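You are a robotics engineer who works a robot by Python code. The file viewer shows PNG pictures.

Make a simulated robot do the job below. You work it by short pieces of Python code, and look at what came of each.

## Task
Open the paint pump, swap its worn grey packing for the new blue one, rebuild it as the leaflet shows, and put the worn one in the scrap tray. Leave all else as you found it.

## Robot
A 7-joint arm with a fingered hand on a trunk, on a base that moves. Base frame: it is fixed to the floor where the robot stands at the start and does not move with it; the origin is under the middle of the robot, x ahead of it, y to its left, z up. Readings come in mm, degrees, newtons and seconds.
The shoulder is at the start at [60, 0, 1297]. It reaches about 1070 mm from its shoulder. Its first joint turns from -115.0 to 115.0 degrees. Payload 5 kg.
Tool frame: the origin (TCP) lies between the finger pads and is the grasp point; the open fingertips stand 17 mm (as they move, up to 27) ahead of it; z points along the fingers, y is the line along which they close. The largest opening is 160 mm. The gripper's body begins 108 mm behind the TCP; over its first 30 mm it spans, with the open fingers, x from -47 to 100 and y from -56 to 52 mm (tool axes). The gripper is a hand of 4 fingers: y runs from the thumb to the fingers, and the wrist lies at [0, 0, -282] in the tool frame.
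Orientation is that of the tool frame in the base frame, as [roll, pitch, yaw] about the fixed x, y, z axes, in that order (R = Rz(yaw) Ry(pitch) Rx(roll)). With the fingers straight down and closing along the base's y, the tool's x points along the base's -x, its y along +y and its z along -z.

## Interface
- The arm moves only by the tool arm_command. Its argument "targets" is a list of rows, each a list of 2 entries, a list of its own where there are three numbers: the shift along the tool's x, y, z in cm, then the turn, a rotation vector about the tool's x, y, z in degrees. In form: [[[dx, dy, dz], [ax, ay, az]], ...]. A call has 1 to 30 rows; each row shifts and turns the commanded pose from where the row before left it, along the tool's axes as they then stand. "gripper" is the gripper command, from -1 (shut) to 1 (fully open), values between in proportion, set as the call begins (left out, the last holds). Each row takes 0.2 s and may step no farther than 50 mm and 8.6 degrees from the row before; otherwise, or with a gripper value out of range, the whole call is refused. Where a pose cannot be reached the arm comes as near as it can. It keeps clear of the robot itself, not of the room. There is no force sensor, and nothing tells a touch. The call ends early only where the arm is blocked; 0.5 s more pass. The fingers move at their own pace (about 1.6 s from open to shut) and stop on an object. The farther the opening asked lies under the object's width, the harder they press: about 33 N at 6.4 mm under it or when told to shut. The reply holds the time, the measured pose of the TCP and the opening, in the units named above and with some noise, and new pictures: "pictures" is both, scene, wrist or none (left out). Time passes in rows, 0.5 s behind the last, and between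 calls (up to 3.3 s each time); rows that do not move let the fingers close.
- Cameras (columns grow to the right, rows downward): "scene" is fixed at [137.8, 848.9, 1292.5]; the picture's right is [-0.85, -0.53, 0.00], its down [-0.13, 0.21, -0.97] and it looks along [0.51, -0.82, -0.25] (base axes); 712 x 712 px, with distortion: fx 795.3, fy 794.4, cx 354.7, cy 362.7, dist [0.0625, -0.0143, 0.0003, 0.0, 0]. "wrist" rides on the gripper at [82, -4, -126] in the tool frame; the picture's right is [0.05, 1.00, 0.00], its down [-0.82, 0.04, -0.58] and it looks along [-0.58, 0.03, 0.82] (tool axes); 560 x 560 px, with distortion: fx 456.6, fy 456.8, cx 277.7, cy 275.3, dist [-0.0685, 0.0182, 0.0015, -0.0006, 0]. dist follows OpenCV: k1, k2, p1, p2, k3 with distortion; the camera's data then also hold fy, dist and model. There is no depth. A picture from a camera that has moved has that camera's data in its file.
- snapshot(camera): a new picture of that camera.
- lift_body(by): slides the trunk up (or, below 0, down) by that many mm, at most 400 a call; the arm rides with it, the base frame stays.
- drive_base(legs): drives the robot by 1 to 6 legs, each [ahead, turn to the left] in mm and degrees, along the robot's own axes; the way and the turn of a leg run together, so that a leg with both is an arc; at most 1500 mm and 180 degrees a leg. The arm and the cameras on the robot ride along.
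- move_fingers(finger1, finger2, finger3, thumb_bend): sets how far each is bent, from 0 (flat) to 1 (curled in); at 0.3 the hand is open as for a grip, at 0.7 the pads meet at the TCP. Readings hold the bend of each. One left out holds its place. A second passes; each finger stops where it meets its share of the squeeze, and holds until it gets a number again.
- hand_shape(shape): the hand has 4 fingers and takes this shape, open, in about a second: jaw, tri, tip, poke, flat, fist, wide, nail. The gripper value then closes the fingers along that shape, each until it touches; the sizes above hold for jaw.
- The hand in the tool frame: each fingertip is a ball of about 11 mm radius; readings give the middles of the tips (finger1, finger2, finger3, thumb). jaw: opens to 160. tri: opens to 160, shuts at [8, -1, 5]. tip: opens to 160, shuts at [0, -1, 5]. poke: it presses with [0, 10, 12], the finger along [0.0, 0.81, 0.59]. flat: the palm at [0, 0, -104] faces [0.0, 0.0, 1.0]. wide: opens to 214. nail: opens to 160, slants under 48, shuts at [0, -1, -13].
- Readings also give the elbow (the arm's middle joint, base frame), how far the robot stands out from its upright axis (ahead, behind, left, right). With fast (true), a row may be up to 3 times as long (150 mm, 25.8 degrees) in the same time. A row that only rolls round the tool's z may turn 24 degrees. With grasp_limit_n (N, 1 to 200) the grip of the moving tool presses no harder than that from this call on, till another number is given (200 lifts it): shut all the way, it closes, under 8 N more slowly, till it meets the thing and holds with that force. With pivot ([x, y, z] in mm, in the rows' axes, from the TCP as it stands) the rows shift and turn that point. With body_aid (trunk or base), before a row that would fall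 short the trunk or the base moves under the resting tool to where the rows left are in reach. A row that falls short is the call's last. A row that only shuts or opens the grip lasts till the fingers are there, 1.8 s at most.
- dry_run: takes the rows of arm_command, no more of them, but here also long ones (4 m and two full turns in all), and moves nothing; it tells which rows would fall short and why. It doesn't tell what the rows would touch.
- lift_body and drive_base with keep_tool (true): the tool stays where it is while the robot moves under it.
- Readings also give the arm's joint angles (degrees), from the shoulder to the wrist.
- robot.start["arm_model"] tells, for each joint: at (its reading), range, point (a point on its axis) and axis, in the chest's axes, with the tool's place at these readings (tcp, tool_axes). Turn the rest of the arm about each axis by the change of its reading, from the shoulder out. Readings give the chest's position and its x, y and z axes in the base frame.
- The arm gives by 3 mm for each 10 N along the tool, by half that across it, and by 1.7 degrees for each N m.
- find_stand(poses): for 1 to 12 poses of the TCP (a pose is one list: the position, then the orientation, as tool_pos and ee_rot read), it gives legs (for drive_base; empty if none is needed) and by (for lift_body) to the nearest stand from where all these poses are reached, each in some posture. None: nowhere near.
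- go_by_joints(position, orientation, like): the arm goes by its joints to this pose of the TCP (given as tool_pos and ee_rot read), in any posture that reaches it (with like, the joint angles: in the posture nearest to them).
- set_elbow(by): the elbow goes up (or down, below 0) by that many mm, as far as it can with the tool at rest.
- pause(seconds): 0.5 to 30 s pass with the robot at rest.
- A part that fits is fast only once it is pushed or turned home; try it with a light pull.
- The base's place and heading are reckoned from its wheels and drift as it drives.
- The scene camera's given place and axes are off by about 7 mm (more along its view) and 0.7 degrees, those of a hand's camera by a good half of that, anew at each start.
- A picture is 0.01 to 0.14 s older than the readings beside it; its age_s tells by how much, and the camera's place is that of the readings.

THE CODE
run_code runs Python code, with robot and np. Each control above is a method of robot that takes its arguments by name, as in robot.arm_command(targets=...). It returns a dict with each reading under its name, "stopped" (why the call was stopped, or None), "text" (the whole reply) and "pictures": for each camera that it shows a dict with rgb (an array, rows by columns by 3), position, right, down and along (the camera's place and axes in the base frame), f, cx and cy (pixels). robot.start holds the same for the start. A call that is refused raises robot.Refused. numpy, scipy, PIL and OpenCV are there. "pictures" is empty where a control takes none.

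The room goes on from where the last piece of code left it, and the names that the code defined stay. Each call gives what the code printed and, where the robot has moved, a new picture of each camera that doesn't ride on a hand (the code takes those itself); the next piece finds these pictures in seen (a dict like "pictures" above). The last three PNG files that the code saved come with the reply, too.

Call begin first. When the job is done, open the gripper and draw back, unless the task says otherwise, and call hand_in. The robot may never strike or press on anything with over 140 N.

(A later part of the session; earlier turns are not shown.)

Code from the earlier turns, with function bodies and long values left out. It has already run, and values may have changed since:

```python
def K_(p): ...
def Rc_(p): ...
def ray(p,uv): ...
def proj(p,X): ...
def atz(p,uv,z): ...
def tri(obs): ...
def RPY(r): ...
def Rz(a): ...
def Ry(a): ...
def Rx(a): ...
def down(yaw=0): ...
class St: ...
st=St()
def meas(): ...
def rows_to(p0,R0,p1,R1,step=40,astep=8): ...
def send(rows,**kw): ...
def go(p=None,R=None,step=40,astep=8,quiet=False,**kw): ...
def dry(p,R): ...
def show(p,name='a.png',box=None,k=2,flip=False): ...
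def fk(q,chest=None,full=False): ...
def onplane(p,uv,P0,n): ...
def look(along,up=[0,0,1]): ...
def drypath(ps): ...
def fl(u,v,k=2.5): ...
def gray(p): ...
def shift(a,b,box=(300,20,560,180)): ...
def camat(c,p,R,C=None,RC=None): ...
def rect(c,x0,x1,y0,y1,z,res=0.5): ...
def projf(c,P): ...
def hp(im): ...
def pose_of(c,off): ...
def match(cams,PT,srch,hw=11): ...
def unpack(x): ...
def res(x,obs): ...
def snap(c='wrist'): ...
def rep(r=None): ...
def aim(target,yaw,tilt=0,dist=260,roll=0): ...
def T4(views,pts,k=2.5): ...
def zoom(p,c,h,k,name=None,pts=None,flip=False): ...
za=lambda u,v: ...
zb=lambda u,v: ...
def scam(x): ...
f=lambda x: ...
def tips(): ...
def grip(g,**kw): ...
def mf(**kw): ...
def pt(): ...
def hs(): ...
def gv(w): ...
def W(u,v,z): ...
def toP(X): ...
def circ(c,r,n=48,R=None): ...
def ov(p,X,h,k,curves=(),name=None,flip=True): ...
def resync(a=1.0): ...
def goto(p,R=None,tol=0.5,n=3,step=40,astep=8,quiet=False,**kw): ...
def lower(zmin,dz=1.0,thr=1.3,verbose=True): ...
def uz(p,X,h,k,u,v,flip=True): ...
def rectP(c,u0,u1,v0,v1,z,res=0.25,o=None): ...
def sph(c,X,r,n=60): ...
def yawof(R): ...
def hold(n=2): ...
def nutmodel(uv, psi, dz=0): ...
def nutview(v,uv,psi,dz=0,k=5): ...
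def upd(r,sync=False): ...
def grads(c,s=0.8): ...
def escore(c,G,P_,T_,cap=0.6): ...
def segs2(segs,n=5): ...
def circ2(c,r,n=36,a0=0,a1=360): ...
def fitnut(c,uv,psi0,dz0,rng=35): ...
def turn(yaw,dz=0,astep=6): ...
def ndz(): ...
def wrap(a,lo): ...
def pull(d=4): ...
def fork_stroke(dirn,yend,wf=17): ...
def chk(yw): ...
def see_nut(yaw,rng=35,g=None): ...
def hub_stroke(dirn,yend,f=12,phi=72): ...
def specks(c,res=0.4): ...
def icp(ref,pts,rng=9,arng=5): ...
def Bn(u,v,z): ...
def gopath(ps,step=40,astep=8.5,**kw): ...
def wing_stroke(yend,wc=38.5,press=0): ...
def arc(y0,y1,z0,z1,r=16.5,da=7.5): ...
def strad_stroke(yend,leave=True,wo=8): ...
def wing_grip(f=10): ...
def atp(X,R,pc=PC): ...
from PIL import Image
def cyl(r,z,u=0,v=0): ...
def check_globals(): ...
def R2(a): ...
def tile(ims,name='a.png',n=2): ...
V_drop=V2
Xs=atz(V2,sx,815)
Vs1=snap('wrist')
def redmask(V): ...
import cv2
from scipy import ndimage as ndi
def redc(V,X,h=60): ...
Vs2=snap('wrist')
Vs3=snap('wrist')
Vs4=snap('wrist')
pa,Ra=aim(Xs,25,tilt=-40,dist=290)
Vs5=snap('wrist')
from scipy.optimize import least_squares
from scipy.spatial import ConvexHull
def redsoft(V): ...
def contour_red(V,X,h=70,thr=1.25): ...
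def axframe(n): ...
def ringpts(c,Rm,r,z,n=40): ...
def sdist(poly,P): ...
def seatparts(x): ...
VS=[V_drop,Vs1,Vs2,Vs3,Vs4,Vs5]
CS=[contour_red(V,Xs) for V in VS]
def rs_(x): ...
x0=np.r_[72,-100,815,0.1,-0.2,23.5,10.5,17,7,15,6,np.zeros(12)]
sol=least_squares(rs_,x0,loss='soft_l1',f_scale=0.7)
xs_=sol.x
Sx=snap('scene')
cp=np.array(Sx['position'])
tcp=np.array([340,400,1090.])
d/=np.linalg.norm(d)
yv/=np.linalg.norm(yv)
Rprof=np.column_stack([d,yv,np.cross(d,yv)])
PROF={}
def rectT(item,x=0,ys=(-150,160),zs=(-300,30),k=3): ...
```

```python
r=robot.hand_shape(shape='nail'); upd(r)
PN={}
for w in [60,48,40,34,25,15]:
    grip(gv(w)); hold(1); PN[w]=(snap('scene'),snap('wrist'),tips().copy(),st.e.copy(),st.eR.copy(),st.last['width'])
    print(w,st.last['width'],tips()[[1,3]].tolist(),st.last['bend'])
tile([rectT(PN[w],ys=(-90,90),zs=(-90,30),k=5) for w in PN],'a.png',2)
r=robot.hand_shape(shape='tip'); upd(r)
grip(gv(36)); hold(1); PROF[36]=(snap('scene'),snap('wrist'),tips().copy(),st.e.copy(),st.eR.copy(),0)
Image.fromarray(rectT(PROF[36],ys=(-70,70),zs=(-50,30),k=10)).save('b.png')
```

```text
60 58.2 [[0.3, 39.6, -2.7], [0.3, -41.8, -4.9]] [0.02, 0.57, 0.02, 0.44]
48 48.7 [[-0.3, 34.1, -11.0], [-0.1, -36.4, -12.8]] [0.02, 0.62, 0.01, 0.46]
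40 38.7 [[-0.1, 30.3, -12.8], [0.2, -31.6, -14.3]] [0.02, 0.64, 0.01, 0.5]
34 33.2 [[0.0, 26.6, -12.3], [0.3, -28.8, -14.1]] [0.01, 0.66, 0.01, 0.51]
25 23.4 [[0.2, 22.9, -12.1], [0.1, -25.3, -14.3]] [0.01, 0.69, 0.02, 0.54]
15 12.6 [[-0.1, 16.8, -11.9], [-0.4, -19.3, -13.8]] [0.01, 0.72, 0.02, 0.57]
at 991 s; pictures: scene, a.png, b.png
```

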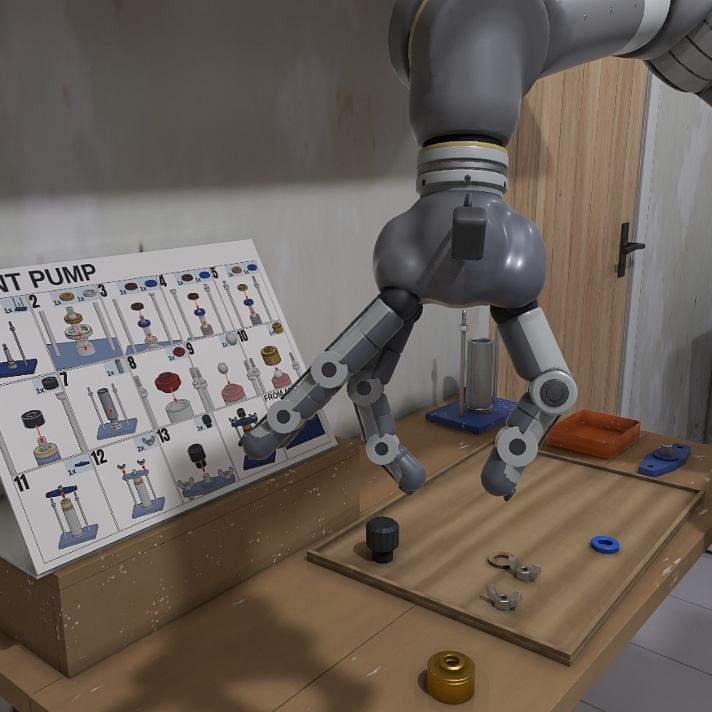

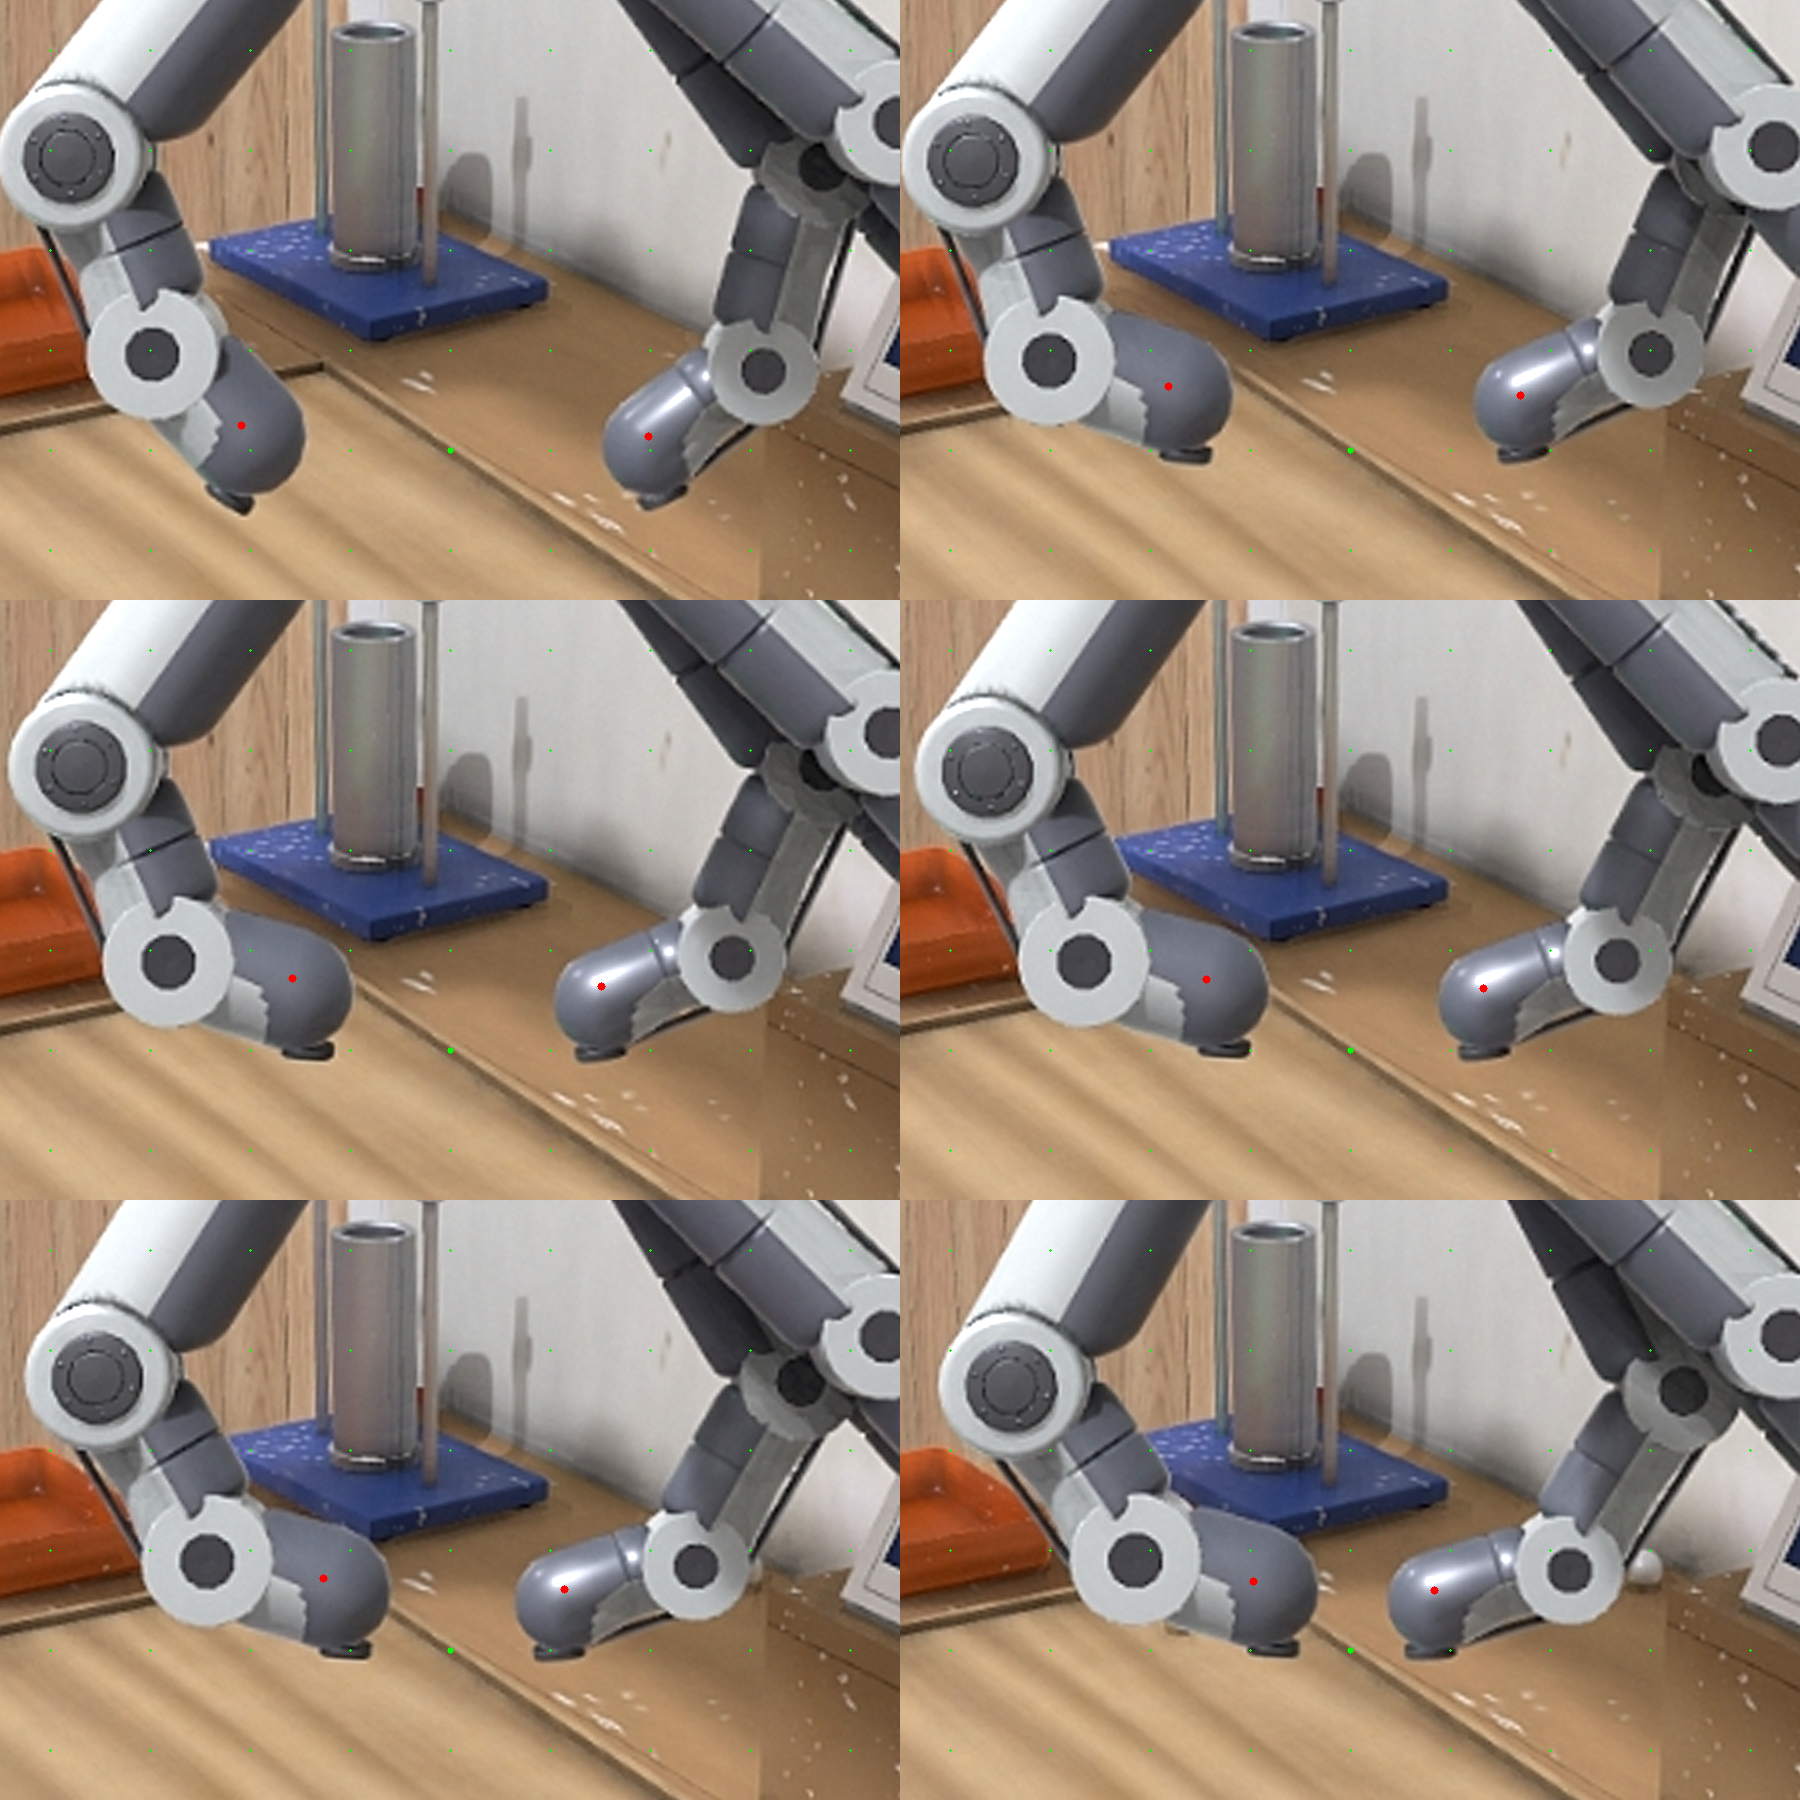

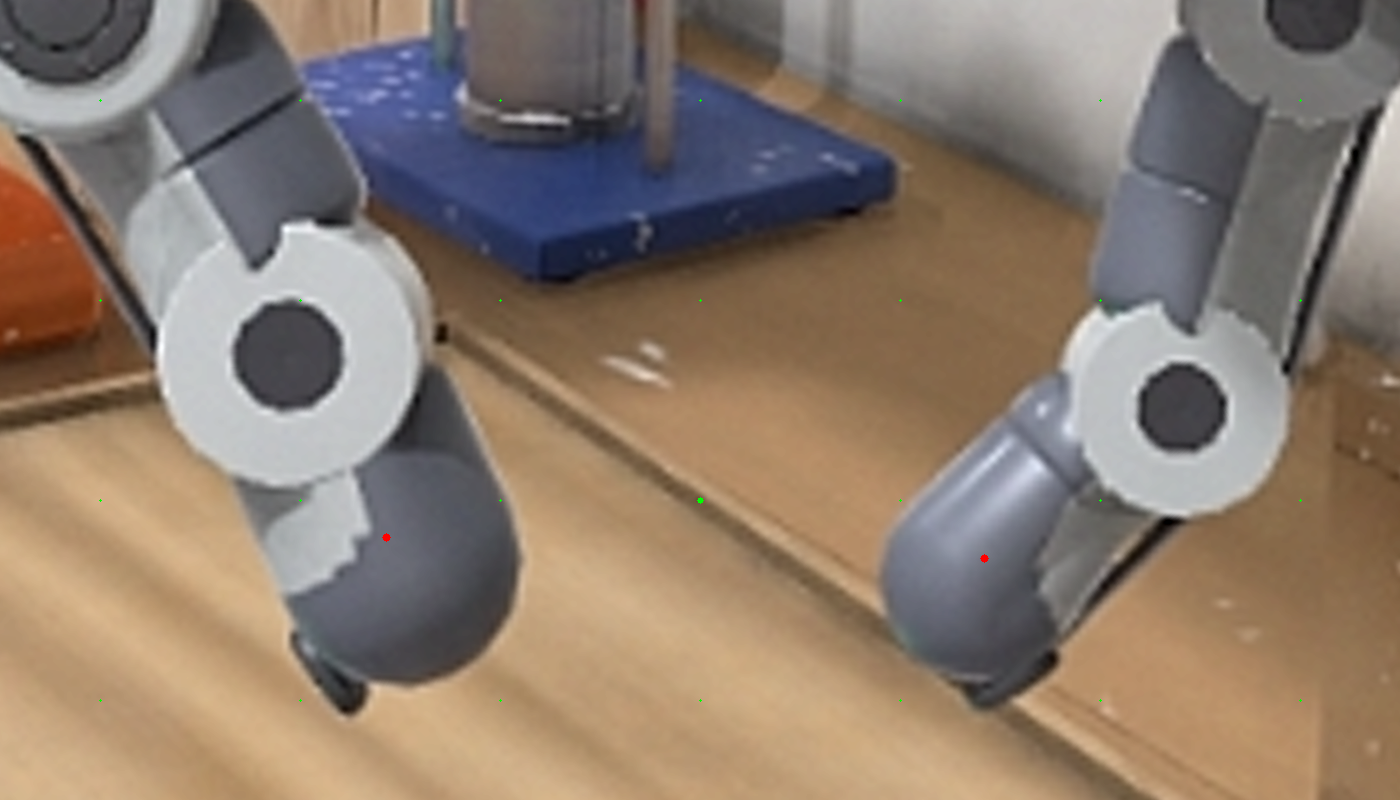

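```python
def unz(V,X,h,k,zx,zy,flip=True):
    c=projf(V,X); x0,y0=int(round(c[0]-h)),int(round(c[1]-h))
    if flip: zx=2*h*k-1-zx; zy=2*h*k-1-zy
    return np.array([x0+(zx+0.5)/k-0.5,y0+(zy+0.5)/k-0.5])
Xc=W(*xs_[:3])
def toB(X):
    X=np.asarray(X,float); o=Bn(0,0,0); eu=Bn(1,0,0)-o; ev=Bn(0,1,0)-o
    return np.stack([(X-o)@eu,(X-o)@ev,X[...,2]],-1)
for name,pk,z in [('bench',[(568,185),(412,152),(558,262),(540,285)],800),('plate',[(88,275),(195,380),(135,305),(135,325)],813.5)]:
    obs=[(V,unz(V,Xc,50,6,*q)) for V,q in zip(VS,pk)]
    t=tri(obs); print(name,t)
    print([toB(atz(V,uv,z)).round(1).tolist() for V,uv in obs], [toP(atz(V,uv,z)).round(1).tolist() for V,uv in obs])
print('seat in B',toB(Xc))
def seg(a,b,n=30): return np.linspace(a,b,n)
cv_=[seg(W(55,-80,813.5),W(55,80,813.5)),seg(W(-55,-80,813.5),W(-55,80,813.5)),seg(W(-55,-80,813.5),W(55,-80,813.5)),seg(W(-55,80,813.5),W(55,80,813.5)),seg(Bn(95,-125,800),Bn(-150,-125,800)),seg(Bn(95,-125,800),Bn(95,150,800))]
tile([ov(Vs1,W(20,-30,810),150,3,cv_),ov(Vs4,W(50,-80,810),150,3,cv_)],'a.png',2)
```

```text
bench (array([ 772.08, -617.01,  800.08]), [0.8, 0.8, 1.6, 0.7])
[[103.7, -125.6, 800.0], [103.0, -124.4, 800.0], [101.5, -126.6, 800.0], [103.7, -124.5, 800.0]] [[113.4, -118.3, 800.0], [112.7, -117.2, 800.0], [111.3, -119.4, 800.0], [113.4, -117.2, 800.0]]
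plate (array([ 725.04, -572.2 ,  817.13]), [1.2, 1.7, 0.7, 0.7])
[[51.7, -87.2, 813.5], [52.0, -89.4, 813.5], [50.7, -85.7, 813.5], [52.9, -84.9, 813.5]] [[59.7, -82.6, 813.5], [60.0, -84.7, 813.5], [58.5, -81.1, 813.5], [60.7, -80.2, 813.5]]
seat in B [  64.17 -105.26  817.58]
at 991 s; pictures: a.png
```

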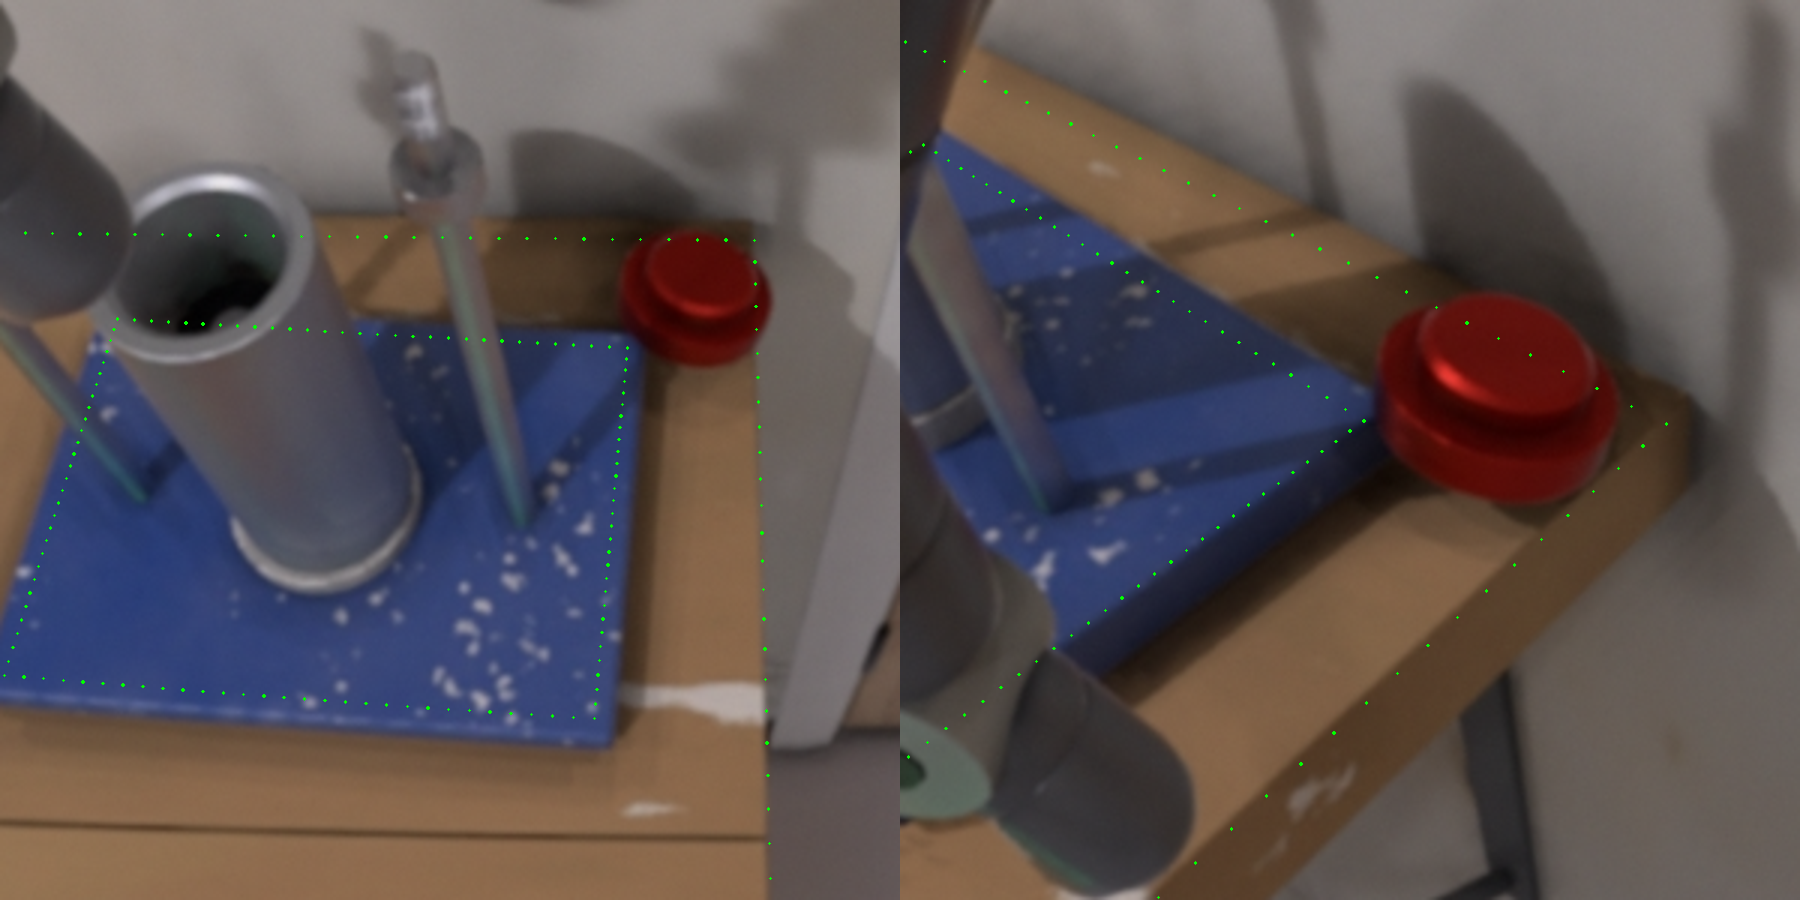

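```python
def _c(y,z): return (y*0.975,(z+70)*0.975-72.5)
TH_T={20:[(-60,-49),(-35,-13.3)],36:[(-64.5,-51),(-41.2,-14.5)],60:[(-70.7,-54),(-51,-15)],100:[(-78,-58.7),(-66.7,-16.3)],160:[(-69.3,-53.7),(-86.3,-14)]}
FG_T={20:[(56.7,-48),(41,-8.7)],36:[(61.5,-50),(48.2,-9.2)],60:[(67,-52),(58.3,-10.7)],100:[(73,-55),(73.3,-13.7)],160:[(72.7,-54.3),(88,-16.3)]}
def _ip(T,w):
    ks=sorted(T); A=np.array([[_c(*q) for q in T[k]] for k in ks])
    if w<20: return A[0]+(A[1]-A[0])*(w-20)/16
    return np.array([[np.interp(w,ks,A[:,j,i]) for i in range(2)] for j in range(2)])
def chain(x,pts,rs,hub,lab,out):
    for i in range(len(pts)-1):
        a,b=np.array(pts[i]),np.array(pts[i+1]); n=int(np.ceil(np.linalg.norm(b-a)/6))
        for t in np.linspace(0,1,n+1): q=a+(b-a)*t; out.append((x,q[0],q[1],rs[i],lab+('_tip' if i==len(pts)-2 and t>0.45 else '')))
    for (q,(r,hw)) in zip(pts[1:-1],hub):
        for sx in (-1,1):
            for an in np.arange(0,360,45): out.append((x+sx*(hw-3),q[0]+(r-3)*np.cos(np.radians(an)),q[1]+(r-3)*np.sin(np.radians(an)),3.5,lab+'_hub'))
def handsph(w,idle='both',shape='tip'):
    out=[]
    if shape=='tip':
        t=_ip(TH_T,w); f=_ip(FG_T,w); tt=(-(w/2+12.8),3.9); ft=(w/2+10,6.0)
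        nt=(tt[0]-3.5,17.5); nf=(ft[0]+1,17.0)
    else:
        tt=(-(w/2+12.2),-14.2); ft=(w/2+10.5,-12.3); t=np.array([(-73-(w-40)*0.16,-58),(tt[0]-24,-19.5)]); f=np.array([(71+(w-40)*0.15,-57),(ft[0]+25,-20)])
        nt=(tt[0]+3,-2); nf=(ft[0]-1,-2)
    chain(0,[(-35,-109),tuple(t[0]),tuple(t[1]),tt],[13.5,12,12],[(14.5,14),(13,13)],'th',out)
    chain(0,[(37,-109),tuple(f[0]),tuple(f[1]),ft],[11.5,10.5,10],[(11.5,12),(10.5,11.5)],'f2',out)
    for sx in (-4,0,4): out.append((sx,nt[0],nt[1],2,'th_nail')); out.append((sx,nf[0],nf[1],2,'f2_nail'))
    ids={'ext':[(37,-109),(80,-66),(108.6,-36),(125,-15)],'sag':[(37,-109),(72,-57),(89,-19),(95,4.6)],'mid':[(37,-109),(76,-61),(100,-26),(111,-4)]}
    for k in (ids if idle=='both' else [idle]):
        for x in (-30,30):
            chain(x,ids[k],[11.5,10.5,10],[(11.5,12),(10.5,11.5)],'idle%+d'%x,out)
            e=np.array(ids[k][-1]); d=e-np.array(ids[k][-2]); d/=np.linalg.norm(d); q=e+d*8+np.array([d[1],-d[0]])*9; out.append((x,q[0],q[1],2.5,'idle_nail'))
    for x in (-22,0,22):
        for y in (-30,0,32):
            for z in (-131,-146): out.append((x,y,z,26.5,'body'))
    for z in np.arange(-165,-216,-10): out.append((0,0,z,32,'neck'))
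    for z in np.arange(-235,-283,-12): out.append((0,0,z,39,'wrist'))
    out.append((0,0,-282,56,'wrist'))
    for x in np.arange(50,80,8): out.append((x,-4,-135,6,'cam'))
    for q in [(86,-4,-130),(90,-4,-138),(82,-4,-124)]: out.append(q+(15,'cam'))
    for y in (-12,0,12):
        for z in (-127,-140,-152): out.append((-60,y,z,13,'box'))
    return np.array([o[:4] for o in out],float),np.array([o[4] for o in out])
def sdbox(P,lo,hi):
    q=np.maximum(np.array(lo)-P,P-np.array(hi)); return np.linalg.norm(np.maximum(q,0),axis=1)+np.minimum(q.max(1),0)
def sdcyl(P,c,r,z0,z1):
    a=np.hypot(P[:,0]-c[0],P[:,1]-c[1])-r; b=np.maximum(z0-P[:,2],P[:,2]-z1)
    return np.hypot(np.maximum(a,0),np.maximum(b,0))+np.minimum(np.maximum(a,b),0)
def toPv(X):
    o=W(0,0,0); eu=W(1,0,0)-o; ev=W(0,1,0)-o; return np.stack([(X-o)@eu,(X-o)@ev,X[...,2]],-1)
ENV={'core':(23.5,950),'extra':{}}
def envsd(X):
    B=toB(X); P=toPv(X)
    d={'wall':103-B[:,0],'bench':sdbox(B,(-485,-125,765),(103,1100,800)),'plate':sdbox(P,(-60,-85,800),(60,85,815)),
       'rodL':np.minimum(sdcyl(P,(0,55),4,815,1014),sdcyl(P,(0,55),8,978,987)),'rodR':np.minimum(sdcyl(P,(0,-55),4,815,1014),sdcyl(P,(0,-55),8,978,987)),
       'core':np.minimum(sdcyl(P,(0,0),ENV['core'][0],815,ENV['core'][1]),sdcyl(P,(0,0),26.5,815,822)),'frame':sdbox(B,(82,-400,0),(200,-185,2200)),
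       'tray':sdbox(B,(-460,110,800),(-105,585,806)),'riser':sdbox(B,(-104,488,800),(103,900,935)),'leaflet':sdbox(B,(-100,488,900),(103,900,1200)),'scrap':sdbox(B,(-270,-70,800),(-165,45,831))}
    for k,(c,r,z0,z1) in ENV['extra'].items(): d[k]=sdcyl(X,c,r,z0,z1)
    return d
_HS={}
def clear(p,R,w,idle='both',shape='tip',skip=(),top=1):
    key=(round(w),idle,shape)
    if key not in _HS: _HS[key]=handsph(*key)
    Sp,lab=_HS[key]; X=p+Sp[:,:3]@R.T; res_=[]
    for k,d in envsd(X).items():
        d=d-Sp[:,3]
        for (a,b) in skip:
            if a==k: d=np.where(np.char.find(lab,b)>=0,1e3,d)
        i=np.argmin(d); res_.append((round(float(d[i]),1),k,str(lab[i])))
    res_.sort(); return res_[0] if top==1 else res_[:top]
# refined seat pose
def rs2(x):
    xx=np.r_[x[:5],23.4,10,16.5,7,15,6]; ps=seatparts(xx); out=[]
    for i,(V,C) in enumerate(zip(VS,CS)):
        o=x[5+2*i:7+2*i]; out.append(np.min([sdist(projf(V,P)+o,C) for P in ps],0)); out.append(o*3.0)
    return np.concatenate(out)
CS=[contour_red(V,Xs,thr=1.05) for V in VS]
sol=least_squares(rs2,np.r_[73,-100,816,0.17,-0.22,np.zeros(12)],loss='soft_l1',f_scale=0.7); print(sol.x.round(2),np.sqrt(np.mean(sol.fun**2)))
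xs_=np.r_[sol.x[:5],23.4,10,16.5,7,15,6]
tile([ov(V,W(*xs_[:3]),50,6,seatparts(xs_)) for V in VS],'a.png',3)
SC_=W(*xs_[:3]); SN_=W(xs_[3],xs_[4],1)-W(0,0,0); SN_/=np.linalg.norm(SN_)
def pinchR(n,az,th,dev=0):
    # y axis: azimuth az (deg, base frame, like yaw), perpendicular to n; tilt th about y
    y=np.array([-np.sin(np.radians(az)),np.cos(np.radians(az)),0]); y=y-np.array([0,0,1.])*(y@n)/n[2]; y/=np.linalg.norm(y)
    z=-n; x=np.cross(y,z); return np.column_stack([x,y,z])@Rx(dev)@Ry(th)@Rx(-2.4)
best=[]
for az in range(0,360,5):
    for th in range(-80,81,5):
        for dev in (-6,0,6):
            Rg=pinchR(SN_,az,th,dev); pg=atp(SC_,Rg)
            c1=clear(pg,Rg,60); 
            if c1[0]<-3: continue
            c2=clear(pg,Rg,42); best.append((min(c1,c2),az,th,dev))
best.sort(reverse=True)
for b in best[:25]: print(b)
```

```text
[  72.11 -100.54  819.13    0.19   -0.24   -0.05    1.3     1.47   -0.71
   -1.02   -0.37   -0.     -1.96   -0.82    0.06    0.82   -6.06] 1.360171205684892
Traceback (most recent call last):
  File "code105", line 89, in <module>
    c1=clear(pg,Rg,60);
  File "code105", line 61, in clear
    if key not in _HS: _HS[key]=handsph(*key)
                                ~~~~~~~^^^^^^
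  File "code105", line 30, in handsph
    e=np.array(ids[k][-1]); d=e-np.array(ids[k][-2]); d/=np.linalg.norm(d); q=e+d*8+np.array([d[1],-d[0]])*9; out.append((x,q[0],q[1],2.5,'idle_nail'))
                                                      ^^^^^^^^^^^^^^^^^^^^
numpy._core._exceptions._UFuncOutputCastingError: Cannot cast ufunc 'divide' output from dtype('float64') to dtype('int64') with casting rule 'same_kind'
at 991 s; pictures: a.png
```

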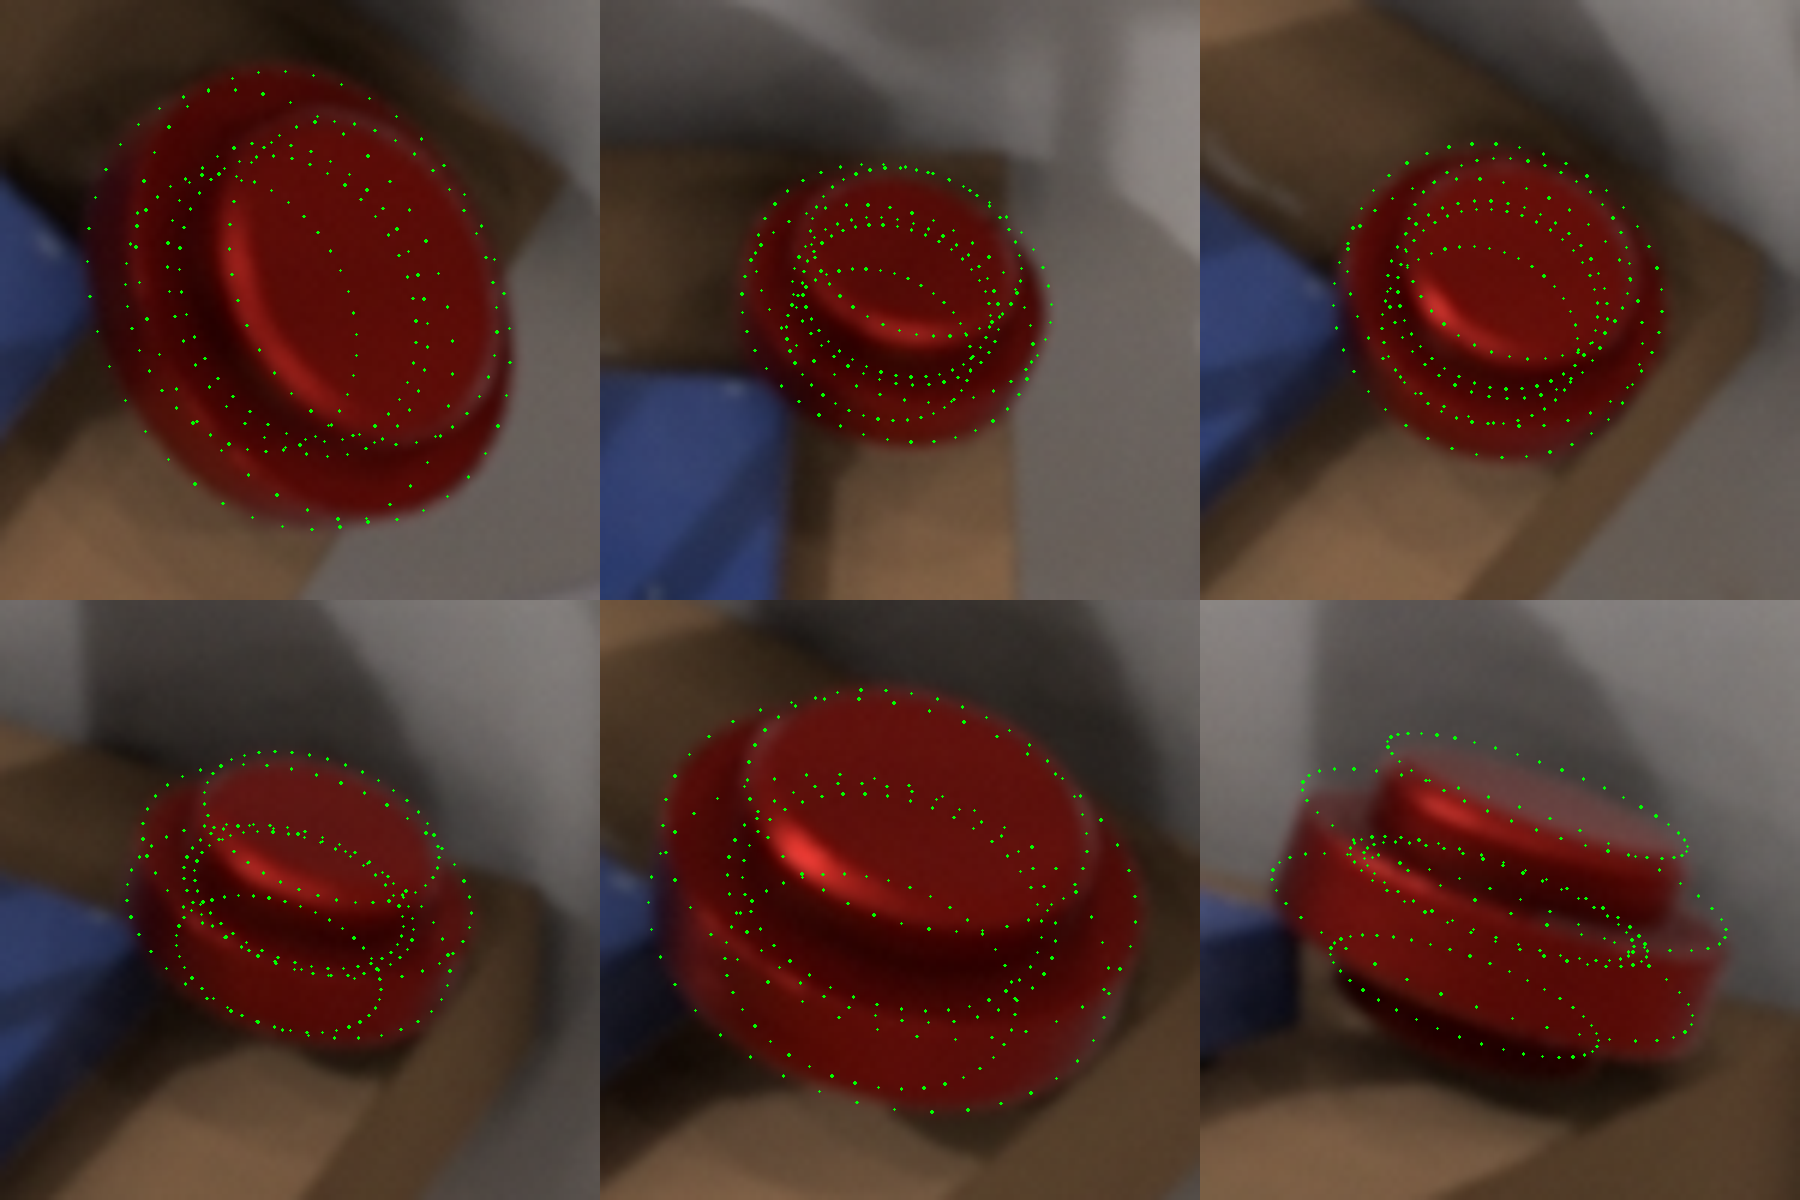

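```python
def handsph(w,idle='both',shape='tip'):
    out=[]
    if shape=='tip':
        t=_ip(TH_T,w); f=_ip(FG_T,w); tt=(-(w/2+12.8),3.9); ft=(w/2+10,6.0)
        nt=(tt[0]-3.5,17.5); nf=(ft[0]+1,17.0)
    else:
        tt=(-(w/2+12.2),-14.2); ft=(w/2+10.5,-12.3); t=np.array([(-73-(w-40)*0.16,-58),(tt[0]-24,-19.5)]); f=np.array([(71+(w-40)*0.15,-57),(ft[0]+25,-20)])
        nt=(tt[0]+3,-2); nf=(ft[0]-1,-2)
    chain(0,[(-35,-109),tuple(t[0]),tuple(t[1]),tt],[13.5,12,12],[(14.5,14),(13,13)],'th',out)
    chain(0,[(37,-109),tuple(f[0]),tuple(f[1]),ft],[11.5,10.5,10],[(11.5,12),(10.5,11.5)],'f2',out)
    for sx in (-4,0,4): out.append((sx,nt[0],nt[1],2,'th_nail')); out.append((sx,nf[0],nf[1],2,'f2_nail'))
    ids={'ext':[(37,-109),(80,-66),(108.6,-36),(125,-15)],'sag':[(37,-109),(72,-57),(89,-19),(95,4.6)],'mid':[(37,-109),(76,-61),(100,-26),(111,-4)]}
    for k in (ids if idle=='both' else [idle]):
        for x in (-30,30):
            chain(x,ids[k],[11.5,10.5,10],[(11.5,12),(10.5,11.5)],'idle%+d'%x,out)
            e=np.array(ids[k][-1],float); d=e-np.array(ids[k][-2]); d/=np.linalg.norm(d); q=e+d*8+np.array([d[1],-d[0]])*9; out.append((x,q[0],q[1],2.5,'idle_nail'))
    for x in (-22,0,22):
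        for y in (-30,0,32):
            for z in (-131,-146): out.append((x,y,z,26.5,'body'))
    for z in np.arange(-165,-216,-10): out.append((0,0,z,32,'neck'))
    for z in np.arange(-235,-283,-12): out.append((0,0,z,39,'wrist'))
    out.append((0,0,-282,56,'wrist'))
    for x in np.arange(50,80,8): out.append((x,-4,-135,6,'cam'))
    for q in [(86,-4,-130),(90,-4,-138),(82,-4,-124)]: out.append(q+(15,'cam'))
    for y in (-12,0,12):
        for z in (-127,-140,-152): out.append((-60,y,z,13,'box'))
    return np.array([o[:4] for o in out],float),np.array([o[4] for o in out])
def rs2(x):
    xx=np.r_[x[:5],23.4,10,16.5,7,15,6]; ps=seatparts(xx); out=[]
    for i,(V,C) in enumerate(zip(VS,CS)):
        o=x[5+2*i:7+2*i]; r=np.min([sdist(projf(V,P)+o,C) for P in ps],0); out.append(np.tanh(r/2)*2); out.append(o*2.0)
    return np.concatenate(out)
sol=least_squares(rs2,np.r_[73,-100,816,0.17,-0.22,np.zeros(12)]); print(sol.x.round(2),np.sqrt(np.mean(sol.fun**2)))
xs_=np.r_[sol.x[:5],23.4,10,16.5,7,15,6]
cv_=[seg(W(60,-85,814),W(60,85,814),60),seg(W(-60,-85,814),W(60,-85,814),60),seg(Bn(103,-125,800),Bn(-150,-125,800),100),seg(Bn(103,-125,800),Bn(103,150,800),100)]
tile([ov(V,W(*xs_[:3]),75,6,seatparts(xs_)[:2]+cv_) for V in VS[4:]],'a.png',2)
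SC_=W(*xs_[:3]); SN_=W(xs_[3],xs_[4],1)-W(0,0,0); SN_/=np.linalg.norm(SN_)
best=[]
for az in range(0,360,5):
    for th in range(-80,81,5):
        for dev in (-6,0,6):
            Rg=pinchR(SN_,az,th,dev); pg=atp(SC_,Rg)
            if toB(pg-282*Rg[:,2])[0]>50: continue
            c1=clear(pg,Rg,60)
            if c1[0]<-4: continue
            c2=clear(pg,Rg,42); best.append((min(c1,c2),az,th,dev))
best.sort(reverse=True)
for b in best[:25]: print(b)
```

```text
[  73.16 -100.05  817.07    0.15   -0.26   -0.66    0.1     0.93   -0.64
   -0.53   -0.35    0.13   -0.6    -0.08    1.5     0.3    -1.66] 0.865649487651511
((2.0, 'bench', 'f2_tip'), 160, 40, 6)
((2.0, 'bench', 'f2_tip'), 160, 35, 6)
((1.9, 'bench', 'f2_tip'), 160, 50, 6)
((1.9, 'bench', 'f2_tip'), 160, 45, 6)
((0.8, 'frame', 'idle+30_tip'), 165, 50, 6)
((-0.3, 'rodR', 'th'), 165, 55, 6)
((-0.8, 'frame', 'idle+30_tip'), 165, 50, 0)
((-0.9, 'wall', 'cam'), 150, 30, 6)
((-1.0, 'rodR', 'body'), 155, 35, 6)
((-1.2, 'frame', 'idle+30_tip'), 165, 45, 6)
((-1.8, 'wall', 'cam'), 155, 30, 6)
((-2.0, 'rodR', 'th'), 160, 55, 6)
((-2.7, 'wall', 'cam'), 160, 30, 6)
((-2.7, 'frame', 'idle+30_tip'), 165, 45, 0)
((-3.0, 'frame', 'idle+30_tip'), 165, 40, 6)
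((-3.7, 'rodR', 'th'), 170, 60, 6)
((-4.0, 'plate', 'box'), 155, 75, -6)
at 991 s; pictures: a.png
```

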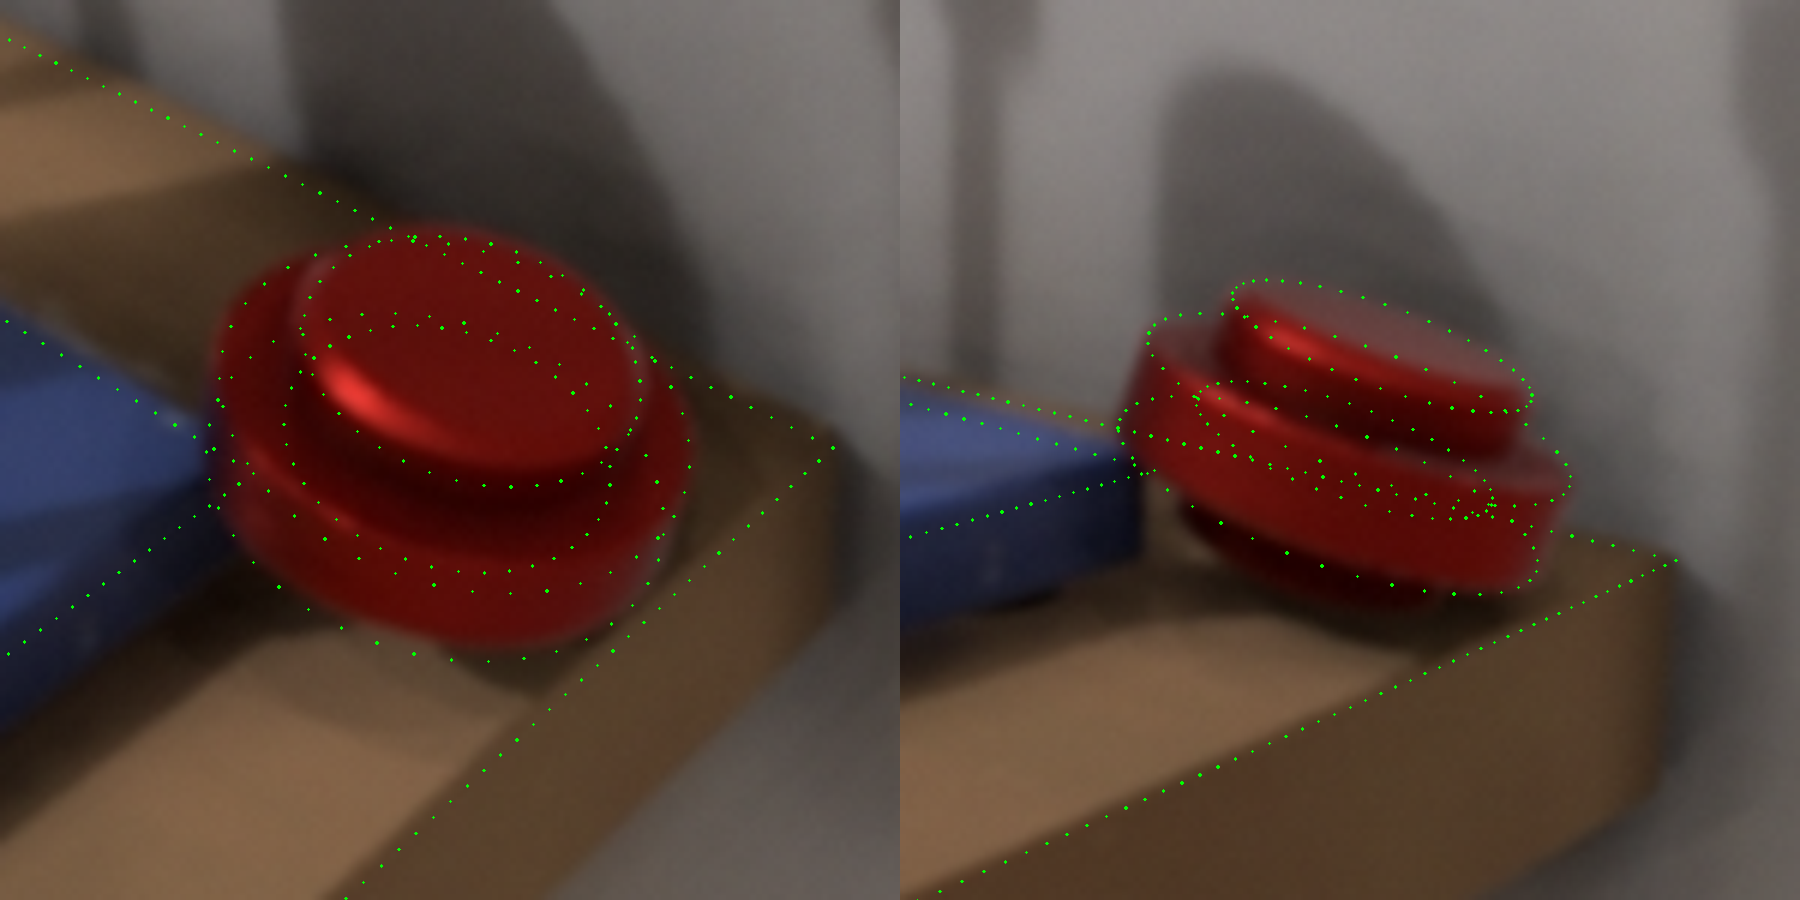

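```python
def atu(V,uv,u):
    o,d=ray(V,uv); a=toB(o); b=toB(o+d); t=(u-a[0])/(b[0]-a[0]); return a+(b-a)*t
def fz(x,y,s=1.0): return np.array([559-x*s,559-y*s])
for V,q in [(Vs4,(398,0)),(Vs4,(305,470)),(Vs5,(1003-560,0)),(Vs5,(936-560,555)),(Vs3,(935-560,0)),(Vs2,(412,0))]:
    print([atu(V,fz(*q),u).round(0).tolist() for u in (90,103,115)])
# wall plane from the dark fleck on the wall seen in two views
tile([zoom(Vs4,(280,280),280,2,flip=True),zoom(Vs5,(280,280),280,2,flip=True)],'a.png',2)
```

```text
[[90.0, -182.0, 924.0], [103.0, -176.0, 918.0], [115.0, -171.0, 913.0]]
[[90.0, -186.0, 154.0], [103.0, -180.0, 91.0], [115.0, -176.0, 34.0]]
[[90.0, -181.0, 975.0], [103.0, -177.0, 979.0], [115.0, -173.0, 983.0]]
[[90.0, -182.0, 624.0], [103.0, -178.0, 610.0], [115.0, -174.0, 597.0]]
[[90.0, -179.0, 926.0], [103.0, -175.0, 921.0], [115.0, -172.0, 916.0]]
[[90.0, -182.0, 1085.0], [103.0, -177.0, 1080.0], [115.0, -172.0, 1075.0]]
at 991 s; pictures: a.png
```

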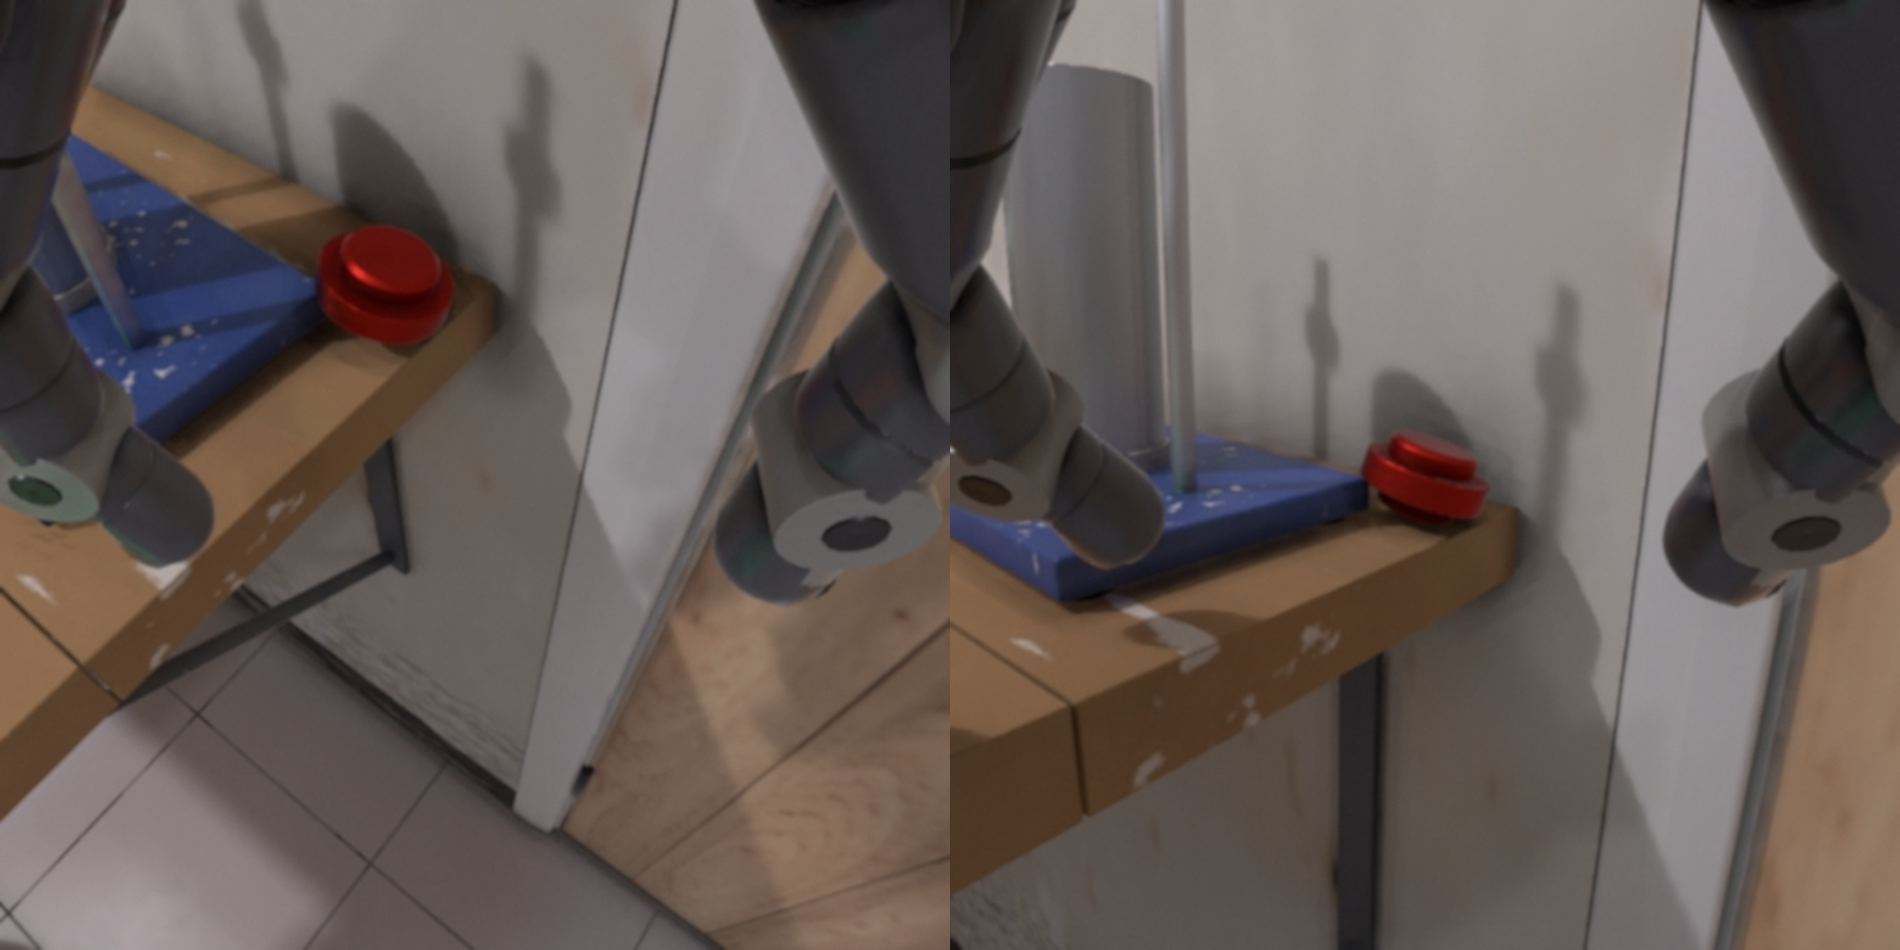

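```python
_env0=envsd
def envsd(X):
    d=_env0(X); B=toB(X); P=toPv(X)
    d['frame']=sdbox(B,(85,-400,0),(200,-178,2200)); d['plate']=sdbox(P,(-60,-85,800),(60,85,816)); return d
best=[]
for az in np.arange(152,168,1.5):
    for th in np.arange(30,62,3):
        for dev in (0,3,6,9):
            Rg=pinchR(SN_,az,th,dev); pg=atp(SC_,Rg)
            sk=[('bench','tip'),('plate','tip')]
            c=min(clear(pg,Rg,60,skip=sk),clear(pg,Rg,42,skip=sk)); best.append((c,az,th,dev,clear(pg,Rg,42)))
best.sort(reverse=True)
for b in best[:12]: print(b)
for dv in (0,3): print([b for b in best if b[3]==dv][:3])
```

```text
((6.5, 'bench', 'f2_nail'), np.float64(162.5), np.int64(48), 6, (2.0, 'bench', 'f2_tip'))
((6.4, 'bench', 'f2_nail'), np.float64(161.0), np.int64(45), 6, (2.0, 'bench', 'f2_tip'))
((6.1, 'rodR', 'body'), np.float64(161.0), np.int64(42), 6, (2.0, 'bench', 'f2_tip'))
((6.0, 'rodR', 'body'), np.float64(161.0), np.int64(48), 6, (2.0, 'bench', 'f2_tip'))
((6.0, 'frame', 'idle+30_tip'), np.float64(162.5), np.int64(45), 6, (2.0, 'bench', 'f2_tip'))
((6.0, 'bench', 'f2_nail'), np.float64(161.0), np.int64(39), 6, (2.0, 'bench', 'f2_tip'))
((5.7, 'bench', 'f2_nail'), np.float64(159.5), np.int64(33), 6, (1.9, 'bench', 'f2_tip'))
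((5.6, 'bench', 'f2_nail'), np.float64(161.0), np.int64(51), 9, (0.6, 'bench', 'f2_tip'))
((5.5, 'frame', 'idle+30_tip'), np.float64(161.0), np.int64(36), 6, (2.0, 'bench', 'f2_tip'))
((5.5, 'bench', 'f2_nail'), np.float64(164.0), np.int64(51), 9, (0.7, 'bench', 'f2_tip'))
((5.5, 'bench', 'f2_nail'), np.float64(162.5), np.int64(51), 9, (0.7, 'bench', 'f2_tip'))
((5.4, 'rodR', 'th'), np.float64(159.5), np.int64(51), 9, (0.6, 'bench', 'f2_tip'))
[((1.6, 'rodR', 'body'), np.float64(164.0), np.int64(45), 0, (1.6, 'rodR', 'body')), ((1.4, 'rodR', 'body'), np.float64(164.0), np.int64(48), 0, (1.4, 'rodR', 'body')), ((0.8, 'frame', 'idle+30_tip'), np.float64(164.0), np.int64(42), 0, (0.8, 'frame', 'idle+30_tip'))]
[((4.4, 'rodR', 'body'), np.float64(162.5), np.int64(45), 3, (3.3, 'bench', 'f2_tip')), ((4.2, 'frame', 'idle+30_tip'), np.float64(162.5), np.int64(42), 3, (3.3, 'bench', 'f2_tip')), ((3.9, 'frame', 'idle+30_tip'), np.float64(164.0), np.int64(48), 3, (3.3, 'bench', 'f2_tip'))]
at 991 s; pictures: none, as the robot has not moved
```

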